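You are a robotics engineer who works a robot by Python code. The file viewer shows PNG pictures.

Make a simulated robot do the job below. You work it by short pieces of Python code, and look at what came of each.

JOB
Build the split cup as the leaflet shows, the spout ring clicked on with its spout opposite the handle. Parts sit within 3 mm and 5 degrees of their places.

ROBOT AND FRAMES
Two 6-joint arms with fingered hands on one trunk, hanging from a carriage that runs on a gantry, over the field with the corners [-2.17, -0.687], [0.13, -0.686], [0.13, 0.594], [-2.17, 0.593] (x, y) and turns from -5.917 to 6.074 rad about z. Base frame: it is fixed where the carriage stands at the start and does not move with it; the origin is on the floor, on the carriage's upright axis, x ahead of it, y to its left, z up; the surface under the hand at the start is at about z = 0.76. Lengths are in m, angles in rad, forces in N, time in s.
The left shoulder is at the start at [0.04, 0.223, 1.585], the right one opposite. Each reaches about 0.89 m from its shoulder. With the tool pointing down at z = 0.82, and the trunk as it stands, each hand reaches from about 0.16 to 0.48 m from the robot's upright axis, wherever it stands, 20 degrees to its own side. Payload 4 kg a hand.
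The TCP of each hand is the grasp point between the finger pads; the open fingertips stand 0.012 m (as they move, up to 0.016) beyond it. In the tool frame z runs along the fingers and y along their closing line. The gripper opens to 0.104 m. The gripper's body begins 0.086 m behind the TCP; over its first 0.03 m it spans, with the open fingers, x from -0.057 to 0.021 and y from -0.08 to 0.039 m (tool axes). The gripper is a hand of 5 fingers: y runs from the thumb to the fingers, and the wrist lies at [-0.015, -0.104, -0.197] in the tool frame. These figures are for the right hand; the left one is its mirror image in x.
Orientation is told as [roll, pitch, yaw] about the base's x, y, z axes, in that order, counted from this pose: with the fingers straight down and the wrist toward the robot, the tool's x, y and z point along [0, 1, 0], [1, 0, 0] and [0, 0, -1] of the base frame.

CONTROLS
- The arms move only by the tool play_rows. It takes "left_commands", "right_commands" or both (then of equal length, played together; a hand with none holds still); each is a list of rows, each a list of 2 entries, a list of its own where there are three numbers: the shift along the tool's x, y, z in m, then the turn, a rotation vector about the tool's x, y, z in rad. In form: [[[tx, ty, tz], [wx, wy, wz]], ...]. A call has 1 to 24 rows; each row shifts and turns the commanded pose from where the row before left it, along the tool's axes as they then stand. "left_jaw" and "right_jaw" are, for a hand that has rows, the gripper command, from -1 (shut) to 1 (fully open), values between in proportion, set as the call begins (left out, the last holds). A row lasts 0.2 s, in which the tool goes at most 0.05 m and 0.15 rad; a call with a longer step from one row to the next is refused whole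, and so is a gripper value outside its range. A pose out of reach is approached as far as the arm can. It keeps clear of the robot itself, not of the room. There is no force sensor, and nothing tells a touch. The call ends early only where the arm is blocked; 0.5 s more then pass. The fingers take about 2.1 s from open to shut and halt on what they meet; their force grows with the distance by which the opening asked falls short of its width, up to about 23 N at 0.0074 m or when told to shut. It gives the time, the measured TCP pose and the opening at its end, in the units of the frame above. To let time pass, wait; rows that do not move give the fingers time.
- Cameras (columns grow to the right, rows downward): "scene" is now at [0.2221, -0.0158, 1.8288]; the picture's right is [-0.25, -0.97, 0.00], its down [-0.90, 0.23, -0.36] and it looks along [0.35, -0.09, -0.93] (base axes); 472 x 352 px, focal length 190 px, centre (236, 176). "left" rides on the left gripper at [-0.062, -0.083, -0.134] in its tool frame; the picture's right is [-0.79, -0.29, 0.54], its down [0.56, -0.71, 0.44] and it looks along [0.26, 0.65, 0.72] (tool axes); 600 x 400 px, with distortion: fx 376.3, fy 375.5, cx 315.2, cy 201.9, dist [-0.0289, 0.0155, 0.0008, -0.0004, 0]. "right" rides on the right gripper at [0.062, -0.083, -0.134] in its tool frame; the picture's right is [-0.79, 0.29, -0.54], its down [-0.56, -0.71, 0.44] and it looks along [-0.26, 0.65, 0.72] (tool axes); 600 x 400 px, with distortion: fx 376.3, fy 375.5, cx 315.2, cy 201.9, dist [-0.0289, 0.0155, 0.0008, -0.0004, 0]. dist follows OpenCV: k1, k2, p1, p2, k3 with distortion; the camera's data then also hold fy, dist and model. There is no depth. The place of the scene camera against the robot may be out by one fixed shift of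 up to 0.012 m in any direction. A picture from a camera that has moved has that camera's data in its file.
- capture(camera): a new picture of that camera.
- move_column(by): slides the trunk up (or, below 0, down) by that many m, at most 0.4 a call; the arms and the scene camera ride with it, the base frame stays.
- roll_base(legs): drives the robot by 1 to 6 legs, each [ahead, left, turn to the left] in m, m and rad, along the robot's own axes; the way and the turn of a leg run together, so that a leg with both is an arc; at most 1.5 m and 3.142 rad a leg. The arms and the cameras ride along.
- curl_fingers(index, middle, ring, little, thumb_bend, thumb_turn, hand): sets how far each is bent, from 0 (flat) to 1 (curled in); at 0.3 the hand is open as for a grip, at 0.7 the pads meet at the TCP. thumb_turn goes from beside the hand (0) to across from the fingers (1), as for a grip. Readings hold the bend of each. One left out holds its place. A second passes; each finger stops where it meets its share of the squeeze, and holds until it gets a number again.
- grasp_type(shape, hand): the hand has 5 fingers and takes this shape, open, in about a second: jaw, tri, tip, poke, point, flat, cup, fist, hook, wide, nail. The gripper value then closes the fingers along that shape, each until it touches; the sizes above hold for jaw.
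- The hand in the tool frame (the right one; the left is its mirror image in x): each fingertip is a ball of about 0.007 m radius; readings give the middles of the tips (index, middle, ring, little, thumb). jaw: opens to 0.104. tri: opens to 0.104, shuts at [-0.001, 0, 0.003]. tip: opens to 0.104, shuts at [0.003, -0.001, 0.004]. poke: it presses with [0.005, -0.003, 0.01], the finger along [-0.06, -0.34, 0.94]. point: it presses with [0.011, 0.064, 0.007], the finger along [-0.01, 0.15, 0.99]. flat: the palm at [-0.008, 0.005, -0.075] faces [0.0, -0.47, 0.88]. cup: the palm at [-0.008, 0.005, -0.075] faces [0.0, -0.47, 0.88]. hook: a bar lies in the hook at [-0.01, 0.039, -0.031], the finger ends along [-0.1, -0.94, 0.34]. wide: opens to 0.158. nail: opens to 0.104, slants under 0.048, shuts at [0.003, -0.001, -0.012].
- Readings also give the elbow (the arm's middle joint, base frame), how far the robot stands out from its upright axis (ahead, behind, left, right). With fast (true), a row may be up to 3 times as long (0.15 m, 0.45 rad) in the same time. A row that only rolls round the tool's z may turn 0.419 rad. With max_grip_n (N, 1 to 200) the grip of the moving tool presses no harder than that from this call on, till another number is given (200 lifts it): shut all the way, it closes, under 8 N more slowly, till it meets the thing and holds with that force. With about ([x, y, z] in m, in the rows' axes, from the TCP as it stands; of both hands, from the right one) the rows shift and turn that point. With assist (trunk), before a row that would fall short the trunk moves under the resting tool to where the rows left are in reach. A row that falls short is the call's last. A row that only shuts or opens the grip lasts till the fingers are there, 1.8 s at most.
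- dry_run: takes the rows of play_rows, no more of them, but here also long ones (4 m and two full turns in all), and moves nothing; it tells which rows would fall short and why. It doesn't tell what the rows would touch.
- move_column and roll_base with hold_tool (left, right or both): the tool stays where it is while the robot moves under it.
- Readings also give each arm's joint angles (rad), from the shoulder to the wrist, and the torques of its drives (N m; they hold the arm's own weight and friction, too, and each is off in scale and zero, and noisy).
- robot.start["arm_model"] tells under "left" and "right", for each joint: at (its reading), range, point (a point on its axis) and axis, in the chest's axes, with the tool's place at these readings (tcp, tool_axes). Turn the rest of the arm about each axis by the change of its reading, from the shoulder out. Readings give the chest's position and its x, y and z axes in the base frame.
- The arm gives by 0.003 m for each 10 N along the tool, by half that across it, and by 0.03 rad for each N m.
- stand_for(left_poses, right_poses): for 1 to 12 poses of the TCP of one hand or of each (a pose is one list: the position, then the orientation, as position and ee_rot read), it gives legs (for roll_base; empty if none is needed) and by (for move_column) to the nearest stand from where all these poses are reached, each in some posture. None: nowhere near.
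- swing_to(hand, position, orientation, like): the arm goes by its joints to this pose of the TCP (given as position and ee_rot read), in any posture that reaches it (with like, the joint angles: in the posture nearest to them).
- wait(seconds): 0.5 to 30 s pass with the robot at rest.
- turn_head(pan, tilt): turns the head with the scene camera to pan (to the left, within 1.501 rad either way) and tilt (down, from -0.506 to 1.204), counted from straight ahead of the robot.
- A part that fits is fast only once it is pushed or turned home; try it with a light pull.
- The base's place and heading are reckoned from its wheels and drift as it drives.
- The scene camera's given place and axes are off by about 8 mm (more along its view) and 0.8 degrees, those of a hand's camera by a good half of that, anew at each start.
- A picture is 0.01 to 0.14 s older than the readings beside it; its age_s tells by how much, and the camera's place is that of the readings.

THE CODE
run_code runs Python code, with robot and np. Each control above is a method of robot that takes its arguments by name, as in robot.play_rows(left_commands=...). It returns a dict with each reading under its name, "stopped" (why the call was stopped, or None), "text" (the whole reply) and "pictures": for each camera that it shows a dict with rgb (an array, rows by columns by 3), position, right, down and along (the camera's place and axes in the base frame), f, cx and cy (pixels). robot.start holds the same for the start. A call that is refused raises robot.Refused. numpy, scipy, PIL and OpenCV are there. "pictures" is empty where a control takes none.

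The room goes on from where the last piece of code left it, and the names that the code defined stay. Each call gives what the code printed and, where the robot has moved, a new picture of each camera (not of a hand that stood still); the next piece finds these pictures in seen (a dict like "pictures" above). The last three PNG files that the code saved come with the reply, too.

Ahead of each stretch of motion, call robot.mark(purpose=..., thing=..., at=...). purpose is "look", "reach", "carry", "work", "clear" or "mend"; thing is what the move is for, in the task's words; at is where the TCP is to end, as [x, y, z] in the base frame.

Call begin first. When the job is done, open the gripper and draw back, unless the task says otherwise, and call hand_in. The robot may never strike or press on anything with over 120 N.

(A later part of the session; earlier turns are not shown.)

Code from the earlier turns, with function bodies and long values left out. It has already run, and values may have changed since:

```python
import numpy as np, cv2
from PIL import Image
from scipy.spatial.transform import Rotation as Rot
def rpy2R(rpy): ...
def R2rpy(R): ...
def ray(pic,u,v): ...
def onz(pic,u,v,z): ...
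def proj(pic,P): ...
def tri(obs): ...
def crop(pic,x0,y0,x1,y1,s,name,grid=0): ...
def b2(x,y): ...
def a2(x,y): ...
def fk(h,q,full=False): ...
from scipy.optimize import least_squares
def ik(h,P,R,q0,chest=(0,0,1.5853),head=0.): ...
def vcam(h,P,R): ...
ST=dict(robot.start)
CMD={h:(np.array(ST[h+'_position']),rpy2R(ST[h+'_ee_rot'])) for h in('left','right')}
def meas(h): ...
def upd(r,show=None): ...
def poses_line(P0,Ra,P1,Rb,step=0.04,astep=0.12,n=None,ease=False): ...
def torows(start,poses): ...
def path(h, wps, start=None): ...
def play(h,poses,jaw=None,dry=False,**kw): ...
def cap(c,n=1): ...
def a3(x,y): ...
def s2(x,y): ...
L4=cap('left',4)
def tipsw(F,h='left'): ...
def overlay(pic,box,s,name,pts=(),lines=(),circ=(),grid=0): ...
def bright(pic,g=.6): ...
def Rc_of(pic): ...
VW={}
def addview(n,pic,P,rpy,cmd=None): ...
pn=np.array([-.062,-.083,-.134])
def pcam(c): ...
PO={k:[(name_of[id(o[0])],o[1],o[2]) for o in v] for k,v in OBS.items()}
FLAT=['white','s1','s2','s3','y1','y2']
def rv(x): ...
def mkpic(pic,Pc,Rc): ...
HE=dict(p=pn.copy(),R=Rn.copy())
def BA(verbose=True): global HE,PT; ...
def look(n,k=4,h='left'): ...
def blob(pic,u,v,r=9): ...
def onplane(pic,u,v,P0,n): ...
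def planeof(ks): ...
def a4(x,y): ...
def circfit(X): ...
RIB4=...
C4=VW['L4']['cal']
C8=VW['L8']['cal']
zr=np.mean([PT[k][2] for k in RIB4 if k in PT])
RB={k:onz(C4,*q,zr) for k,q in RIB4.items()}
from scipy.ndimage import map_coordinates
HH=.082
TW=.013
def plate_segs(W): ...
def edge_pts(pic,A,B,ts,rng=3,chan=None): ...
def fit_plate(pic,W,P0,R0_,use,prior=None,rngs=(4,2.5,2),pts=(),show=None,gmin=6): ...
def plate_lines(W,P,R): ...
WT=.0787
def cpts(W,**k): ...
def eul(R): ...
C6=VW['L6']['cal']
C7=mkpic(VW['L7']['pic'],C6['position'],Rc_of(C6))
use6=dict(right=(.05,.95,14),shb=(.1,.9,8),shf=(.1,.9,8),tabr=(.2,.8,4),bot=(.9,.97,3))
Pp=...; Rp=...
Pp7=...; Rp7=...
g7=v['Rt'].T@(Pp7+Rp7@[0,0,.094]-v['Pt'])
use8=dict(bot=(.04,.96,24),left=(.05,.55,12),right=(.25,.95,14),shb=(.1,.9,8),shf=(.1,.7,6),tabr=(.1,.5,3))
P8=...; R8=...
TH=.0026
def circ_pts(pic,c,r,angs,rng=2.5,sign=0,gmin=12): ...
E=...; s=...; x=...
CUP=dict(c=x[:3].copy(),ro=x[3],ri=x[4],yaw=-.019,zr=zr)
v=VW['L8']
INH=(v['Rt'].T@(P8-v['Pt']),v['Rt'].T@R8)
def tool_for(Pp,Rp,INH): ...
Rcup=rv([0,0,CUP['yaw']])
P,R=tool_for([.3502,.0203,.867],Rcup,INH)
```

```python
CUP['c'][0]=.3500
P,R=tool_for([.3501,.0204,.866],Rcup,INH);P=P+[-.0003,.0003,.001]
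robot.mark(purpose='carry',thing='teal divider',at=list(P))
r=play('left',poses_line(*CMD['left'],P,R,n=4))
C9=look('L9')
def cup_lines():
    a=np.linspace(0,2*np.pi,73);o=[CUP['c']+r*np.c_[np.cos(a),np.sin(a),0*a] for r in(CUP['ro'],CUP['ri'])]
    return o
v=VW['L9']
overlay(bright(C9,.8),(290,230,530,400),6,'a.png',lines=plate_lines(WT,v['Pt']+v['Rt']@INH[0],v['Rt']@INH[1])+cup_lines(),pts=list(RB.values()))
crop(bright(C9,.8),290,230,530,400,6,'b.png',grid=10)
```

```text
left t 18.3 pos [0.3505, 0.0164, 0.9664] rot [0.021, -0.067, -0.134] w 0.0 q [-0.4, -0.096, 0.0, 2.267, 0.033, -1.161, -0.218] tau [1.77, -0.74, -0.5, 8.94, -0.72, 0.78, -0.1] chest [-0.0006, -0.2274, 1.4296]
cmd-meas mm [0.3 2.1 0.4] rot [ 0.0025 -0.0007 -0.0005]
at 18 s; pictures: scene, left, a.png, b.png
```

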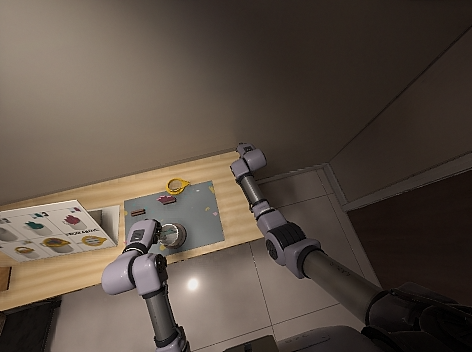

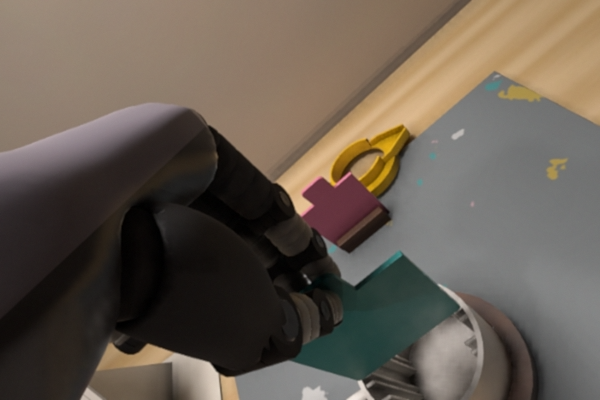

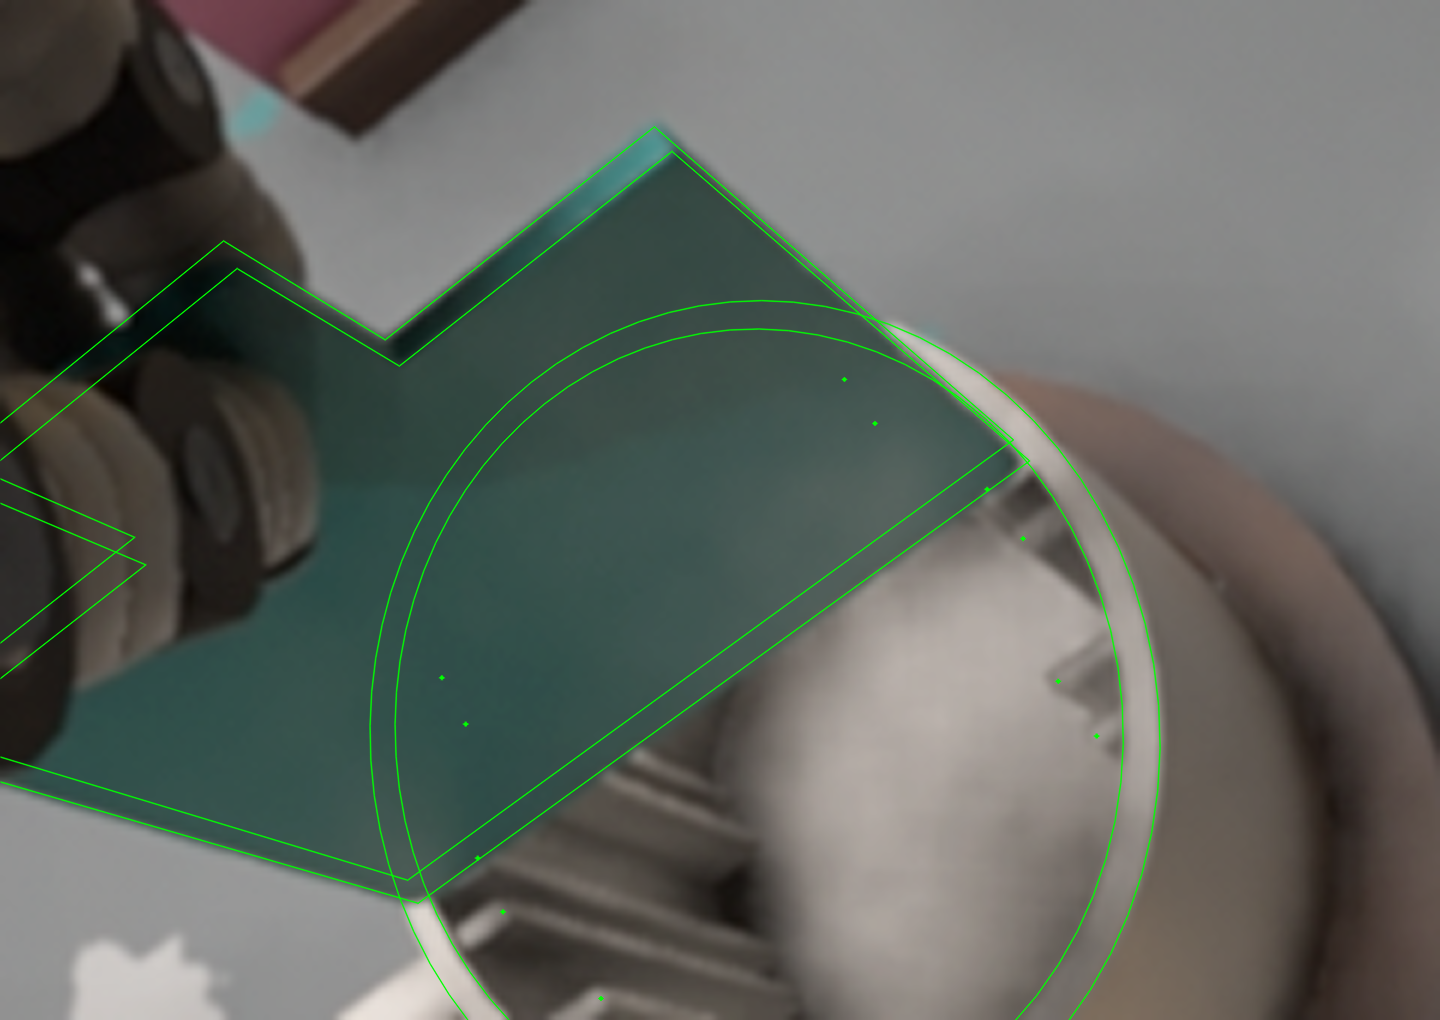

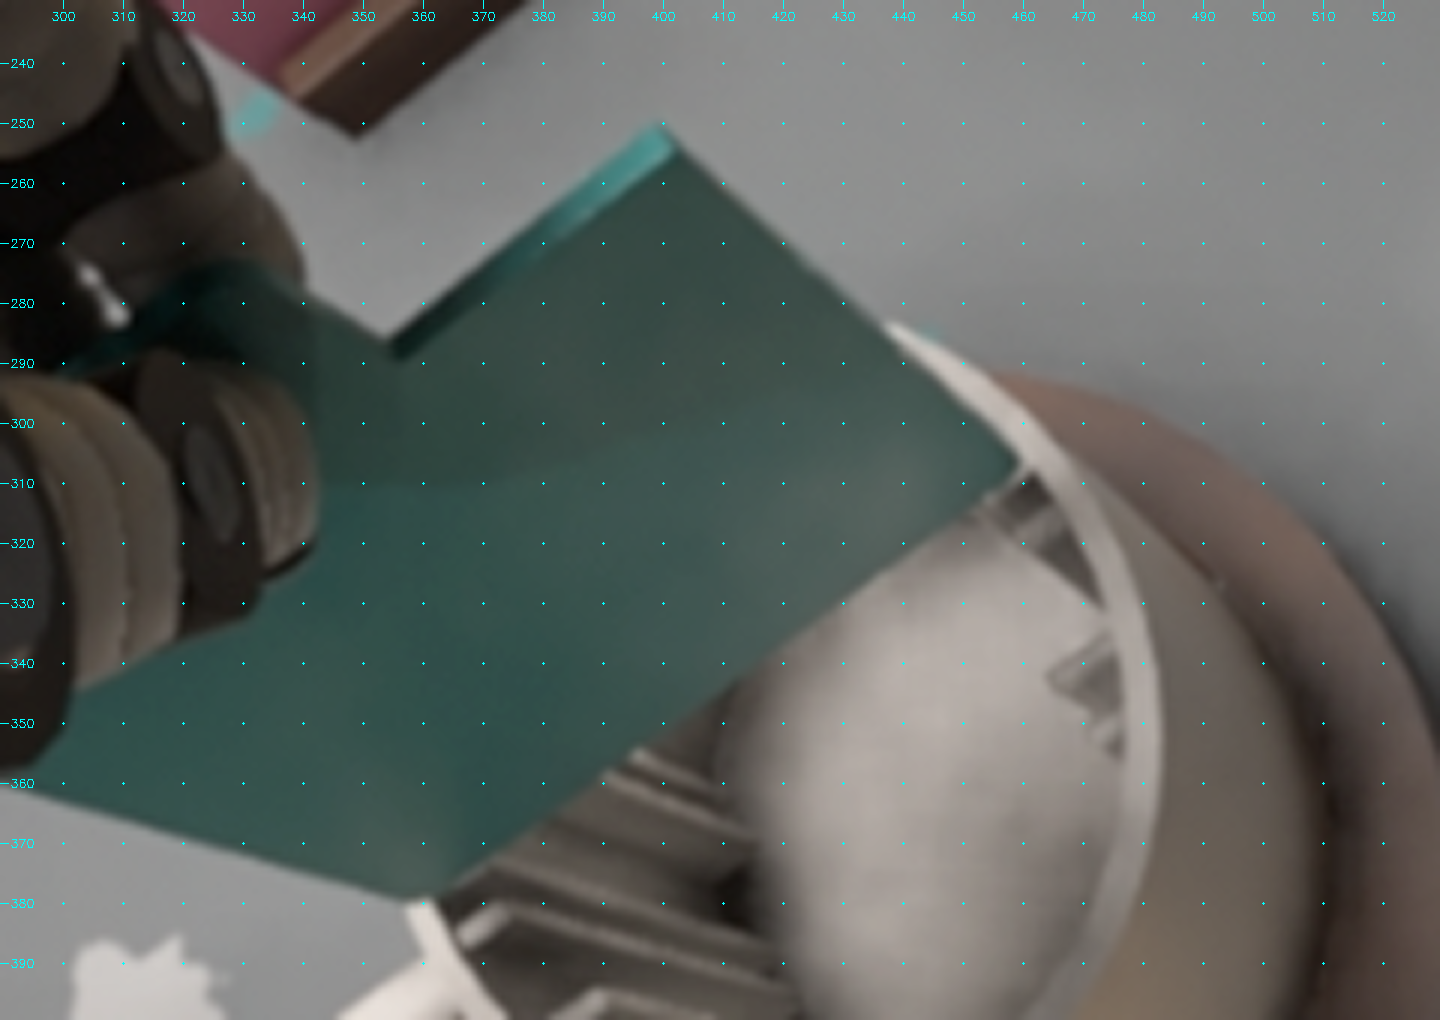

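```python
def localize(n,angs,spots=('s4','s5','pink'),extra=(),verbose=True):
    v=VW[n];pic=v['pic'];P0=v['P'];Rr=v['R']
    def mk(x): 
        P=P0+x[:3];R=rv(x[3:])@Rr;return P,R,mkpic(pic,P+R@HE['p'],R@HE['R'])
    x=np.r_[(v['cmd'][0]-P0)/3,0,0,0];c=mk(x)[2]
    O=[(PT[k],np.array(blob(pic,*proj(c,PT[k])[0],8))) for k in spots]+[(np.array(X),np.array(uv)) for X,uv in extra]
    for it in range(3):
        c=mk(x)[2];E=[]
        if len(angs):
          for r_,sg in((CUP['ro'],-1),(CUP['ri'],1)):
            E+=[(CUP['c']+r_*np.array([np.cos(a),np.sin(a),0]),uv,nn) for a,uv,nn in circ_pts(c,CUP['c'],r_,np.radians(angs),sign=sg,rng=3 if it==0 else 2)]
        def f(x):
            P,R,c=mk(x);r=[x[:3]/.0008,x[3:]/.0013,(P-v['cmd'][0])/.0012,(P+R@pn-pic['position'])/.0014]
            if E: r.append(((proj(c,[e[0] for e in E])-[e[1] for e in E])*[e[2] for e in E]).sum(1)/.5)
            if O: r.append(((proj(c,[o[0] for o in O])-[o[1] for o in O])/.3).ravel())
            return np.concatenate(r)
        s=least_squares(f,x,x_scale=1e-3,loss='soft_l1');x=s.x
    v['Pt'],v['Rt'],v['cal']=mk(x)
    if verbose: print('loc',n,'d',x,'nE',len(E),'rms',np.sqrt(np.mean(s.fun**2)).round(2),'spots',[(proj(v['cal'],X)[0]-uv).round(1).tolist() for X,uv in O],'cmd-true mm',((v['cmd'][0]-v['Pt'])*1e3).round(2),Rot.from_matrix(v['cmd'][1]@v['Rt'].T).as_rotvec())
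    return v['cal']
def incup(X): return (np.array(X)-[CUP['c'][0],CUP['c'][1],CUP['zr']])@rv([0,0,CUP['yaw']])*1e3
def report(W,Pp,Rp):
    print('plate bottom in cup frame mm: L',incup(Pp+Rp@[0,W/2,0]).round(2),'R',incup(Pp+Rp@[0,-W/2,0]).round(2),'mid',incup(Pp).round(2),'tab',incup(Pp+Rp@[0,0,.094]).round(2),'eul',eul(rv([0,0,-CUP['yaw']])@Rp))
def refit(n,W,INH,use,g=None,sg=.0007):
    v=VW[n];g=INH[0]+INH[1]@[0,0,.094] if g is None else g
    pri=lambda P,R:(v['Rt'].T@(P+R@[0,0,.094]-v['Pt'])-g)/sg
    Pp,Rp=fit_plate(v['cal'],W,v['Pt']+v['Rt']@INH[0],v['Rt']@INH[1],use,prior=pri,rngs=(3,2,2))
    report(W,Pp,Rp);return Pp,Rp,(v['Rt'].T@(Pp-v['Pt']),v['Rt'].T@Rp)
C9=localize('L9',np.r_[116:136:4,200:290:4])
print('predicted');report(WT,VW['L9']['Pt']+VW['L9']['Rt']@INH[0],VW['L9']['Rt']@INH[1])
P9,R9,INH9=refit('L9',WT,INH,dict(use8,right=(.4,.95,10)))
for k in RB: print(k,incup(RB[k]).round(2),end='; ')
overlay(bright(C9,.8),(420,280,500,370),12,'a.png',lines=plate_lines(WT,P9,R9)+cup_lines(),pts=list(RB.values()))
overlay(bright(C9,.8),(335,345,425,400),12,'b.png',lines=plate_lines(WT,P9,R9)+cup_lines(),pts=list(RB.values()))
```

```text
loc L9 d [ 0.0004  0.0008 -0.0003  0.0007  0.0002  0.0001] nE 36 rms 0.48 spots [[-0.0, 0.0], [0.0, 0.0], [-0.0, 0.3]] cmd-true mm [-0.02  1.38  0.71] [ 0.0019 -0.001  -0.0007]
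predicted
plate bottom in cup frame mm: L [-0.28 38.08 11.45] R [ -0.23 -40.62  11.59] mid [-0.26 -1.27 11.52] tab [ -0.17  -1.1  105.52] eul [-0.0019  0.0009  0.0007]
{'bot': (22, -0.0, 0.53), 'left': (12, -0.01, 0.13), 'right': (10, 0.05, 0.3), 'shb': (8, -0.15, 0.14), 'shf': (5, 0.29, 0.12), 'tabr': (3, 0.02, 0.01)} sd [0.0002 0.0002 0.0004 0.0021 0.0015 0.0027]
plate bottom in cup frame mm: L [-0.81 38.18 11.43] R [ -0.68 -40.52  11.45] mid [-0.74 -1.17 11.44] tab [ -0.03  -1.15 105.44] eul [-0.0002  0.0076  0.0016]
Rf1 [ 22.27 -29.01   0.  ]; Rf2 [ 16.19 -28.94   0.  ]; Rm1 [  3.38 -34.48   0.  ]; Rm2 [ -2.8  -34.44   0.  ]; Rn1 [-15.87 -28.91   0.  ]; Rn2 [-21.91 -28.86   0.  ]; Lf1 [22.4  28.85  0.  ]; Lf2 [16.29 28.74  0.  ]; Lm1 [ 3.26 34.4   0.  ]; Lm2 [-2.99 34.44  0.  ]; Ln1 [-15.81  28.73   0.  ]; Ln2 [-22.04  28.73   0.  ];
at 18 s; pictures: a.png, b.png
```

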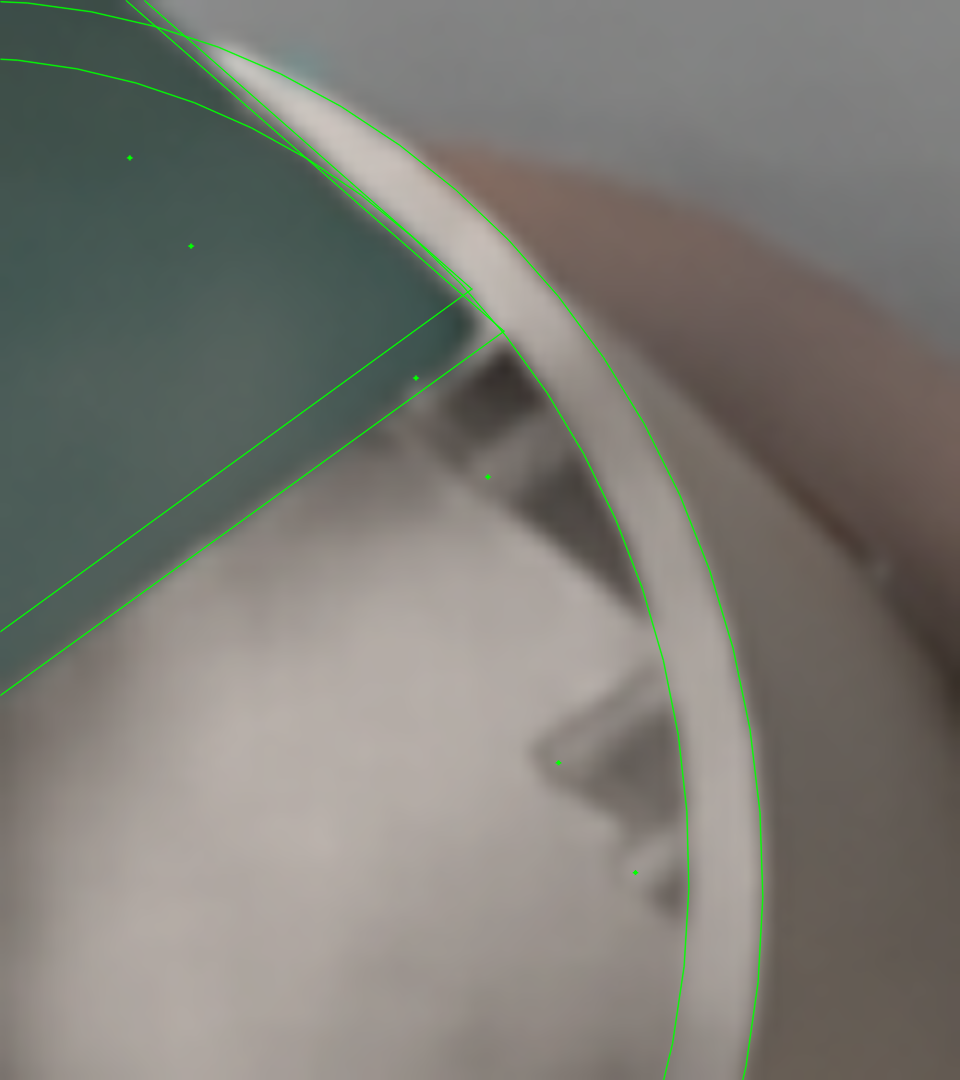

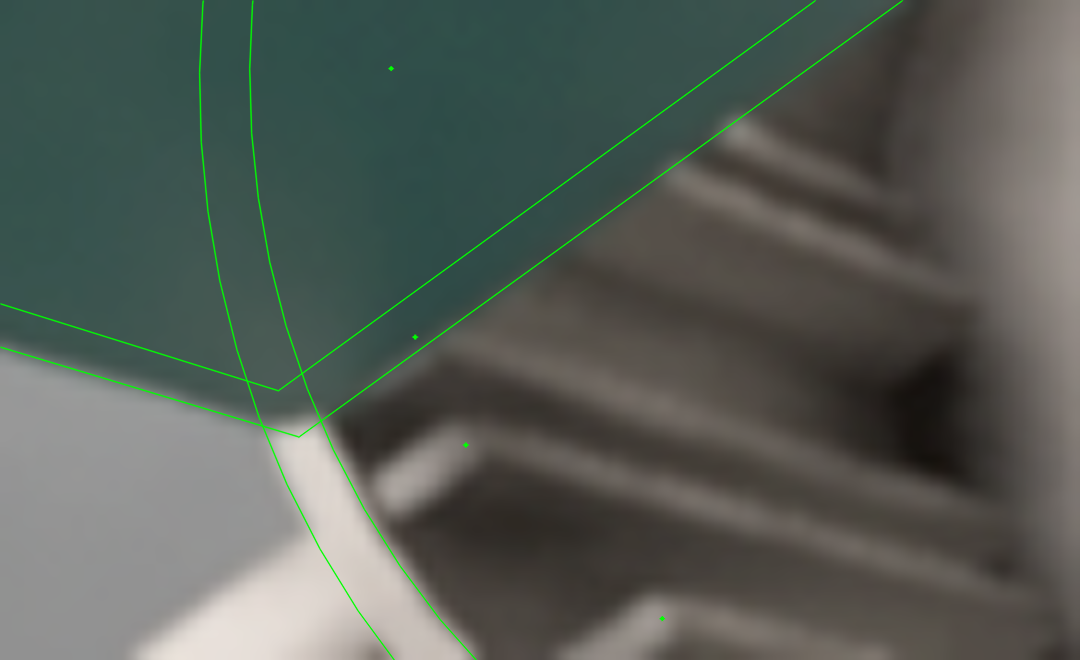

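```python
def rect(pic,z=None,xr=(-30,30),yr=(-46,46),s=12,g=.75):
    z=CUP['zr'] if z is None else z
    xs=np.arange(xr[1],xr[0],-1/s);ys=np.arange(yr[1],yr[0],-1/s)
    Y,X=np.meshgrid(ys,xs);Q=np.c_[X.ravel(),Y.ravel(),0*X.ravel()]/1e3@rv([0,0,CUP['yaw']]).T+[CUP['c'][0],CUP['c'][1],z]
    uv=pcam((Q-pic['position'])@Rc_of(pic)).astype(np.float32).reshape(*X.shape,2)
    im=cv2.remap(pic['rgb'],uv[...,0],uv[...,1],cv2.INTER_CUBIC);return im,xs,ys
def showrect(pic,name,plate=None,**k):
    im,xs,ys=rect(pic,**k);im=(255*(im/255.)**.7).astype(np.uint8);s=1/(xs[0]-xs[1])
    f=lambda x,y:(int(round((ys[0]-y)*s)),int(round((xs[0]-x)*s)))
    for x0 in(-19.1,0,19.1):
        for d in(-3.08,3.08):
            for y in(-45,-25,25,45): cv2.line(im,f(x0+d,y-1),f(x0+d,y+1),(255,255,0),1)
    cv2.circle(im,f(0,0),int(CUP['ri']*1e3*s),(0,255,255),1,cv2.LINE_AA)
    if plate is not None:
        W,Pp,Rp=plate;c=[incup(Pp+Rp@[a*TH/2,b*W/2,0]) for a,b in((1,1),(1,-1),(-1,-1),(-1,1))]
        cv2.polylines(im,[np.array([f(q[0],q[1]) for q in c])],True,(0,255,0),1,cv2.LINE_AA)
    Image.fromarray(im).save(name)
def ribprof(pic,y0,y1,xr=(-26,8)):
    im,xs,ys=rect(pic,xr=xr,yr=(y0,y1),s=10);pr=im.astype(float).mean((1,2))
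    from scipy.signal import find_peaks
    out=[]
    for i in find_peaks(pr,prominence=6)[0]:
        lo,hi=max(i-15,0),min(i+16,len(pr));w=np.clip(pr[lo:hi]-(pr[i]-.5*(pr[i]-max(pr[lo:i+1].min(),pr[i:hi].min()))),0,None)
        out.append(round(float((w@xs[lo:hi])/w.sum()),2))
    return out
showrect(C9,'a.png',(WT,P9,R9),s=15);showrect(C4,'b.png',s=15)
for nme,c in(('4',C4),('8',C8),('9',C9)):
    print(nme,'Lm',ribprof(c,34.8,37),'Rm',ribprof(c,-37,-34.8),'Ln',ribprof(c,29,30.5),'Rn',ribprof(c,-30.5,-29))
```

```text
4 Lm [3.2, -2.9, -19.07] Rm [3.29, -2.89, -15.79, -21.19] Ln [-5.09, -15.82, -21.97] Rn [-4.99, -11.07, -15.91, -21.95]
8 Lm [-3.7, -15.95, -22.31] Rm [3.2, -2.89, -13.57, -19.45] Ln [-5.74, -15.99, -22.05] Rn [-6.53, -15.48, -20.69, -21.95]
9 Lm [2.26, -2.74, -13.1] Rm [2.37, -2.71, -13.76, -19.53] Ln [-0.52, -6.52, -15.7] Rn [-11.25, -21.77]
at 18 s; pictures: a.png, b.png
```

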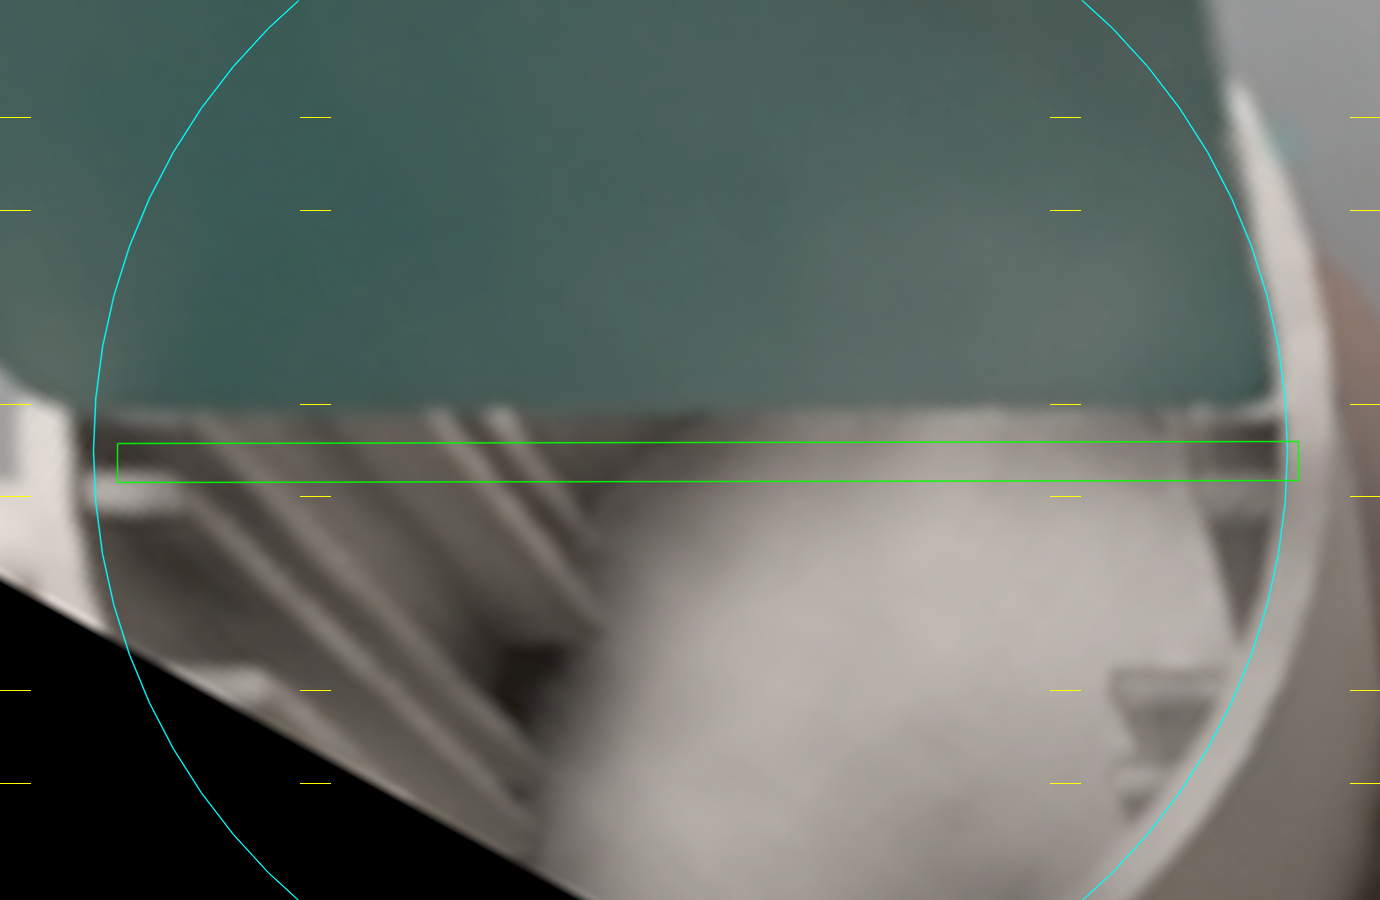

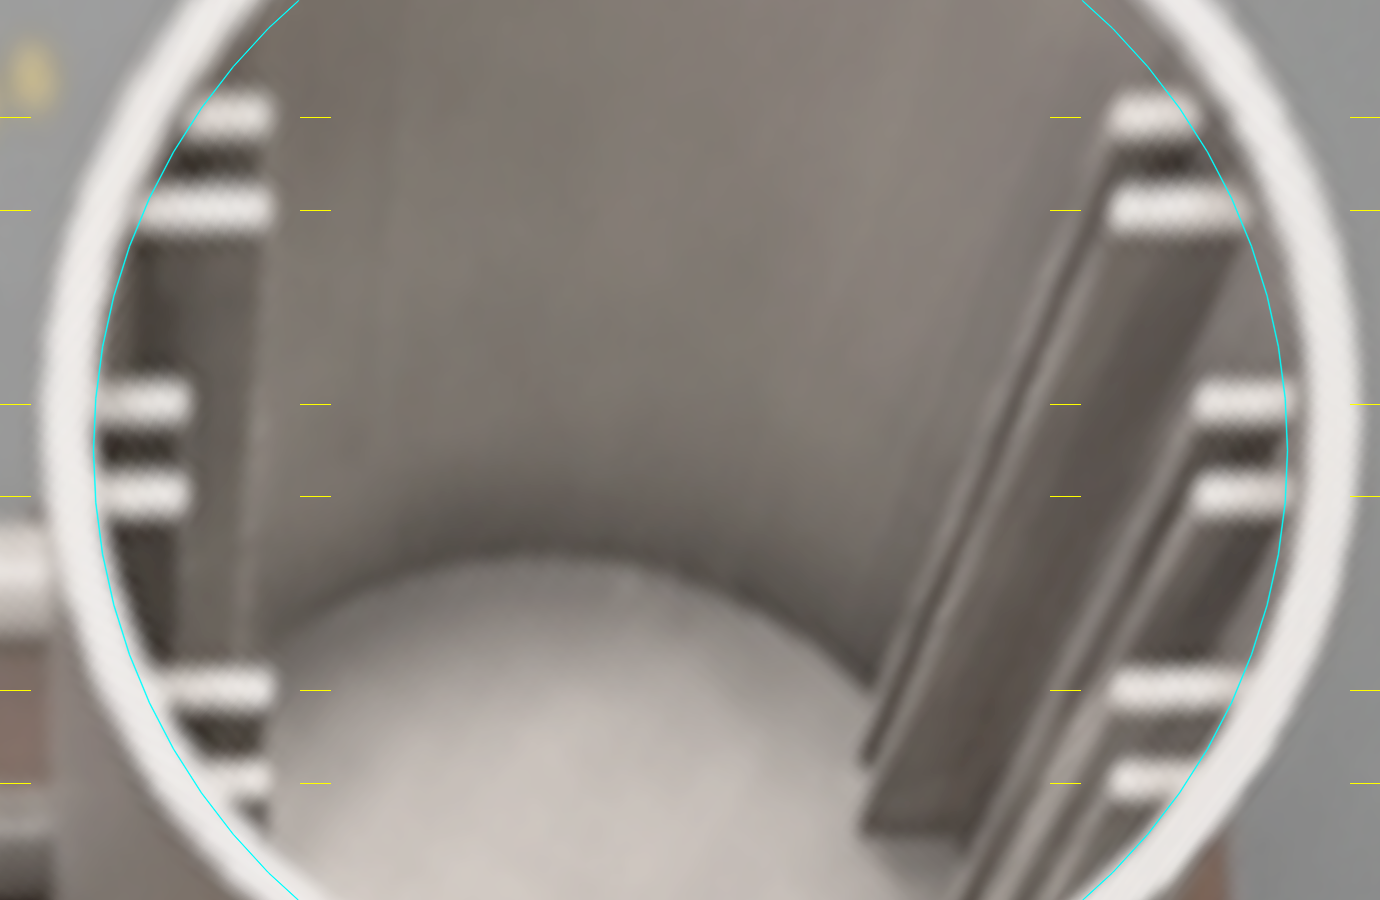

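```python
def nudge(d_cup,rot=(0,0,0),about=None,n=2,h='left',**kw):
    P0,Ra=CMD[h];Rz=rv([0,0,CUP['yaw']]);dR=rv(Rz@np.array(rot,float));a=P0 if about is None else np.array(about)
    P=a+dR@(P0-a)+Rz@np.array(d_cup)/1e3
    return play(h,poses_line(P0,Ra,P,dR@Ra,n=n),**kw)
robot.mark(purpose='carry',thing='teal divider',at=list(CMD['left'][0]+[.001,.001,-.006]))
nudge([1.1,1.2,-6.0],(0,-.006,0),P9)
look('L10');C10=localize('L10',np.r_[112:132:4,205:285:4])
use=dict(use8,right=(.4,.95,10))
P10,R10,INH10=refit('L10',WT,INH9,use,g=INH[0]+INH[1]@[0,0,.094])
print('Lm',ribprof(C10,34.8,37),'Rm',ribprof(C10,-37,-34.8))
showrect(C10,'a.png',(WT,P10,R10),s=15)
```

```text
left t 19.1 pos [0.3507, 0.0175, 0.96] rot [0.022, -0.068, -0.132] w 0.0 q [-0.401, -0.089, 0.0, 2.25, 0.037, -1.141, -0.215] tau [1.05, -1.4, -0.66, 8.87, -0.9, 0.86, -0.15] chest [-0.0005, -0.2274, 1.4296]
cmd-meas mm [0.7 2.2 0.8] rot [ 0.0016 -0.0056 -0.0026]
loc L10 d [ 0.001   0.      0.0005 -0.0002  0.0004 -0.0013] nE 36 rms 0.52 spots [[0.1, 0.0], [0.1, -0.0], [0.2, 0.1]] cmd-true mm [-0.32  2.22  0.28] [ 0.0017 -0.0061 -0.0013]
{'bot': (22, 0.02, 0.39), 'left': (12, -0.01, 0.11), 'right': (10, 0.05, 0.28), 'shb': (8, -0.15, 0.11), 'shf': (5, 0.26, 0.13), 'tabr': (3, 0.04, 0.03)} sd [0.0001 0.0002 0.0004 0.0021 0.0014 0.0022]
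plate bottom in cup frame mm: L [ 0.01 38.46  5.79] R [  0.29 -40.24   5.87] mid [ 0.15 -0.89  5.83] tab [ 0.77 -0.79 99.83] eul [-0.001   0.0066  0.0036]
Lm [-2.87, -13.06] Rm [-3.5, -13.78, -18.88]
at 19 s; pictures: scene, left, a.png
```

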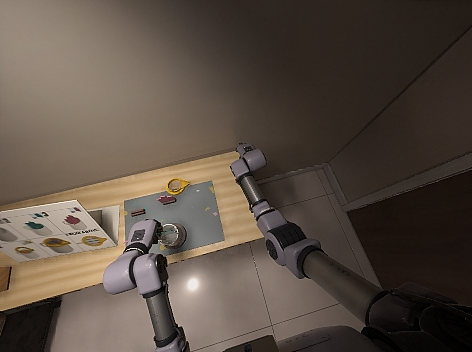

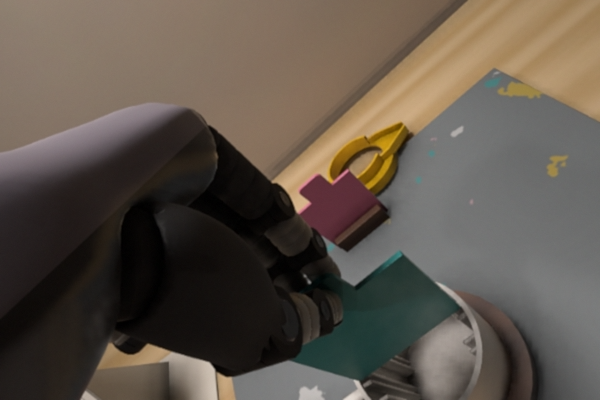

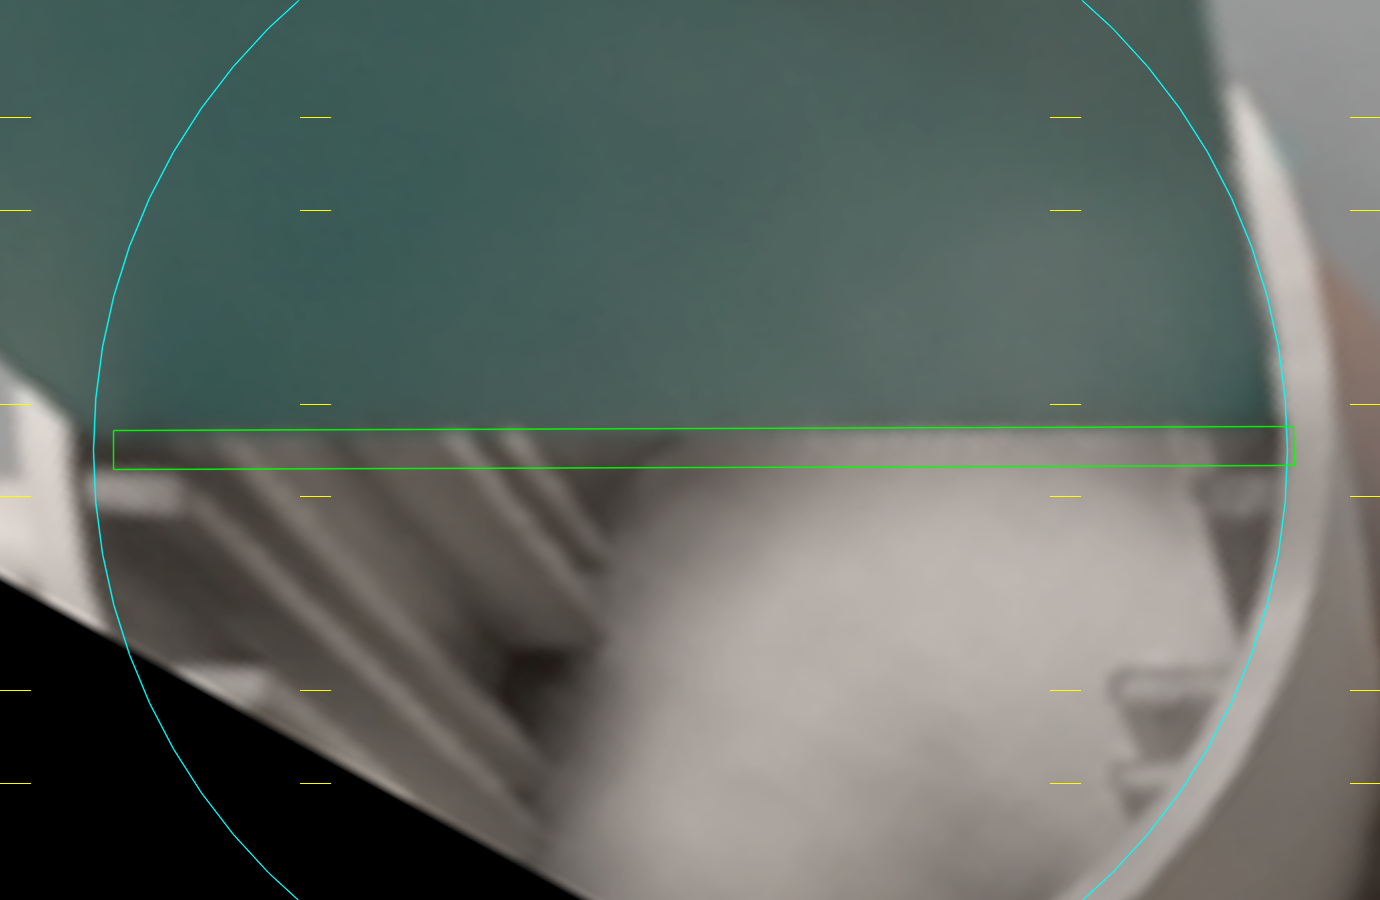

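```python
P0,Ra=CMD['left'];Rz=rv([0,0,CUP['yaw']])
ps=[(P0+Rz@np.array(d)/1e3,Ra) for d in([0.1,1.0,0],[0.1,1.0,-.5],[0.1,1.0,-2.5],[0.1,1.0,-4.5])]
robot.mark(purpose='carry',thing='teal divider',at=list(ps[-1][0]))
play('left',ps)
look('L11');C11=localize('L11',np.r_[112:132:4,205:285:4])
G0=INH[0]+INH[1]@[0,0,.094]
P11,R11,INH11=refit('L11',WT,INH10,use,g=G0)
print('Lm',ribprof(C11,34.8,37),'Rm',ribprof(C11,-37,-34.8))
showrect(C11,'a.png',(WT,P11,R11),s=15)
crop(bright(C11,.8),330,270,510,400,8,'b.png')
```

```text
left t 20.3 pos [0.35, 0.0197, 0.9561] rot [0.022, -0.068, -0.132] w 0.0 q [-0.408, -0.073, 0.0, 2.243, 0.045, -1.126, -0.204] tau [1.2, -0.98, -0.65, 7.75, -0.93, 0.69, -0.15] chest [-0.0005, -0.2272, 1.4296]
cmd-meas mm [1.5 1.  0.2] rot [ 0.0016 -0.0056 -0.0026]
loc L11 d [ 0.0005  0.0007  0.0004  0.0005 -0.0001  0.0005] nE 39 rms 0.42 spots [[-0.1, 0.0], [-0.0, -0.1], [-0.0, 0.3]] cmd-true mm [ 0.93  0.33 -0.2 ] [ 0.0011 -0.0055 -0.0032]
{'bot': (24, 0.04, 0.71), 'left': (12, -0.0, 0.09), 'right': (10, 0.1, 0.72), 'shb': (8, -0.08, 0.05), 'shf': (6, 0.27, 0.36), 'tabr': (3, 0.01, 0.02)} sd [0.0002 0.0002 0.0004 0.0024 0.0015 0.0028]
plate bottom in cup frame mm: L [-1.36 45.3   3.46] R [ -0.05 -33.32   0.23] mid [-0.7   5.99  1.85] tab [-0.41  2.14 95.77] eul [0.041  0.0024 0.0168]
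Lm [-3.11, -15.72] Rm [3.63, -2.57, -14.55, -19.23]
at 20 s; pictures: scene, left, a.png, b.png
```

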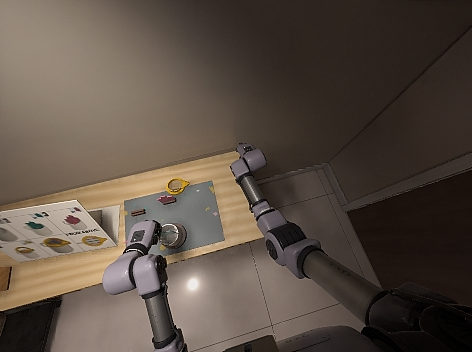

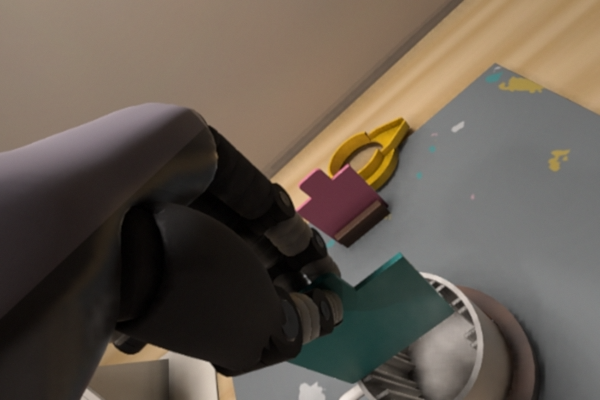

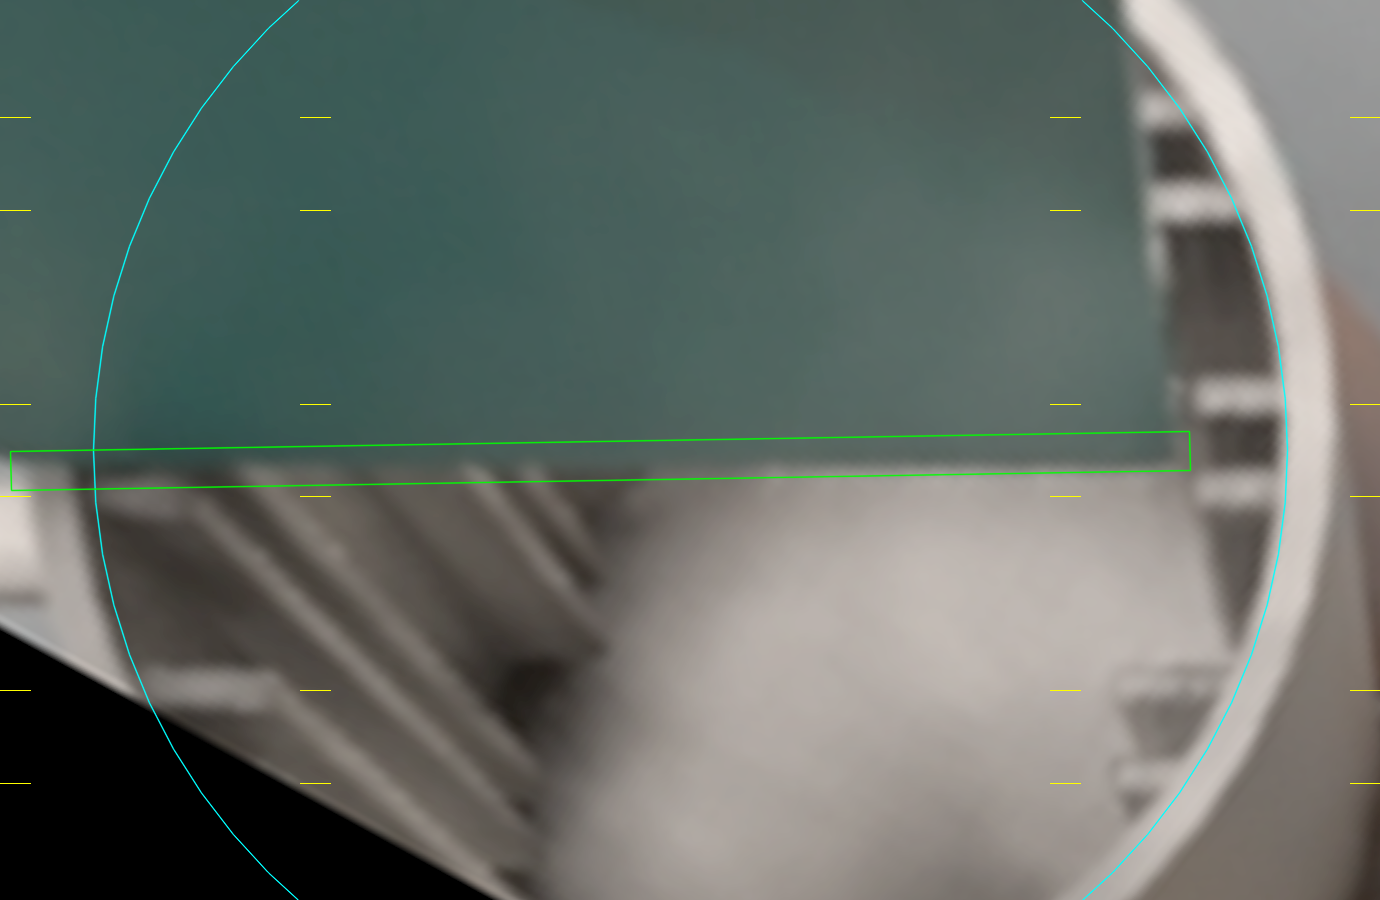

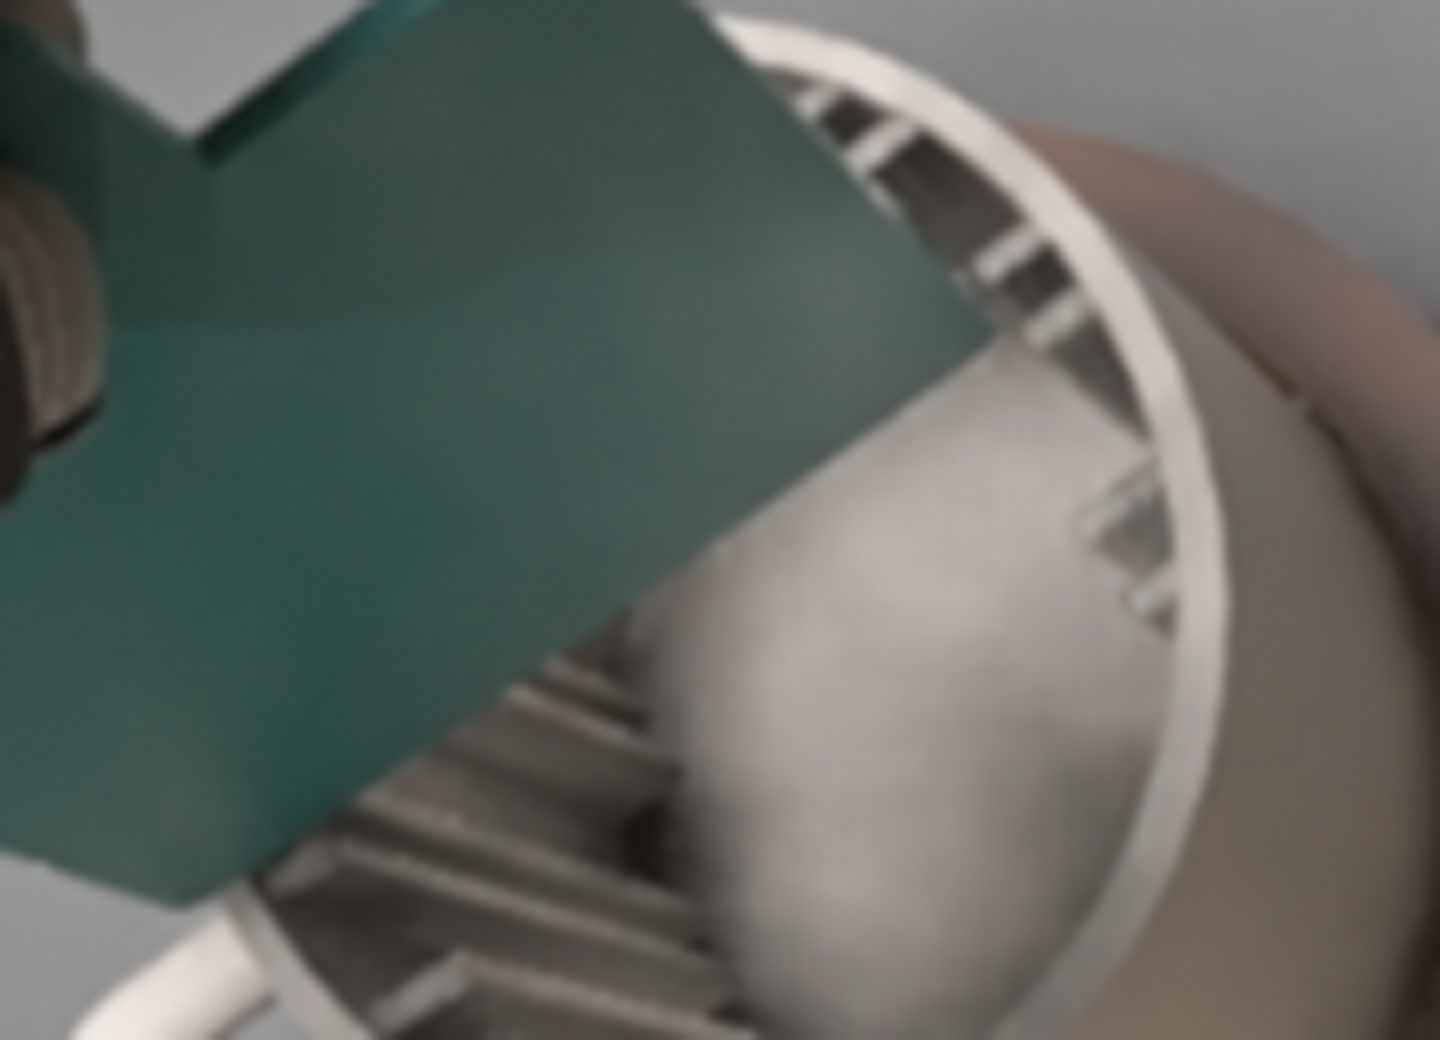

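```python
P0,Ra=CMD['left']
R1=rv([0,0,-.008])@Ra
ps=[(P0+Rz@np.array(d)/1e3,R) for d,R in(([0.3,-.5,1.5],Ra),([.7,-3.5,1.7],R1),([.9,-6,1.5],R1),([.9,-7.6,1.0],R1))]
robot.mark(purpose='mend',thing='teal divider',at=list(ps[-1][0]))
play('left',ps)
look('L12');C12=localize('L12',np.r_[112:132:4,205:285:4])
P12,R12,INH12=refit('L12',WT,INH11,use,g=G0)
print('Lm',ribprof(C12,34.8,37),'Rm',ribprof(C12,-37,-34.8))
showrect(C12,'a.png',(WT,P12,R12),s=15)
crop(bright(C12,.8),330,270,510,400,8,'b.png')
```

```text
left t 21.5 pos [0.3527, 0.0118, 0.9576] rot [0.024, -0.077, -0.142] w 0.0 q [-0.405, -0.112, 0.0, 2.241, 0.033, -1.122, -0.239] tau [1.7, -1.22, -0.64, 8.84, -0.64, 0.82, -0.07] chest [-0.0005, -0.2272, 1.4296]
cmd-meas mm [-0.5  1.3 -0.3] rot [ 0.0008  0.0036 -0.0008]
loc L12 d [-0.001   0.0007 -0.0005  0.0002  0.0006  0.    ] nE 26 rms 0.48 spots [[-0.1, -0.0], [-0.0, 0.0], [0.1, 0.2]] cmd-true mm [0.51 0.63 0.25] [ 0.0006  0.003  -0.0008]
{'bot': (22, 0.03, 0.33), 'left': (12, -0.02, 0.12), 'right': (10, 0.09, 0.35), 'shb': (8, -0.12, 0.11), 'shf': (6, 0.34, 0.24), 'tabr': (3, 0.07, 0.04)} sd [0.0002 0.0002 0.0004 0.0021 0.0015 0.0025]
plate bottom in cup frame mm: L [-0.19 38.56  4.62] R [  0.15 -40.03   0.42] mid [-0.02 -0.74  2.52] tab [ 1.11 -5.76 96.38] eul [0.0535 0.0117 0.005 ]
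Lm [-2.95] Rm [-3.63, -13.6, -19.15]
at 21 s; pictures: scene, left, a.png, b.png
```

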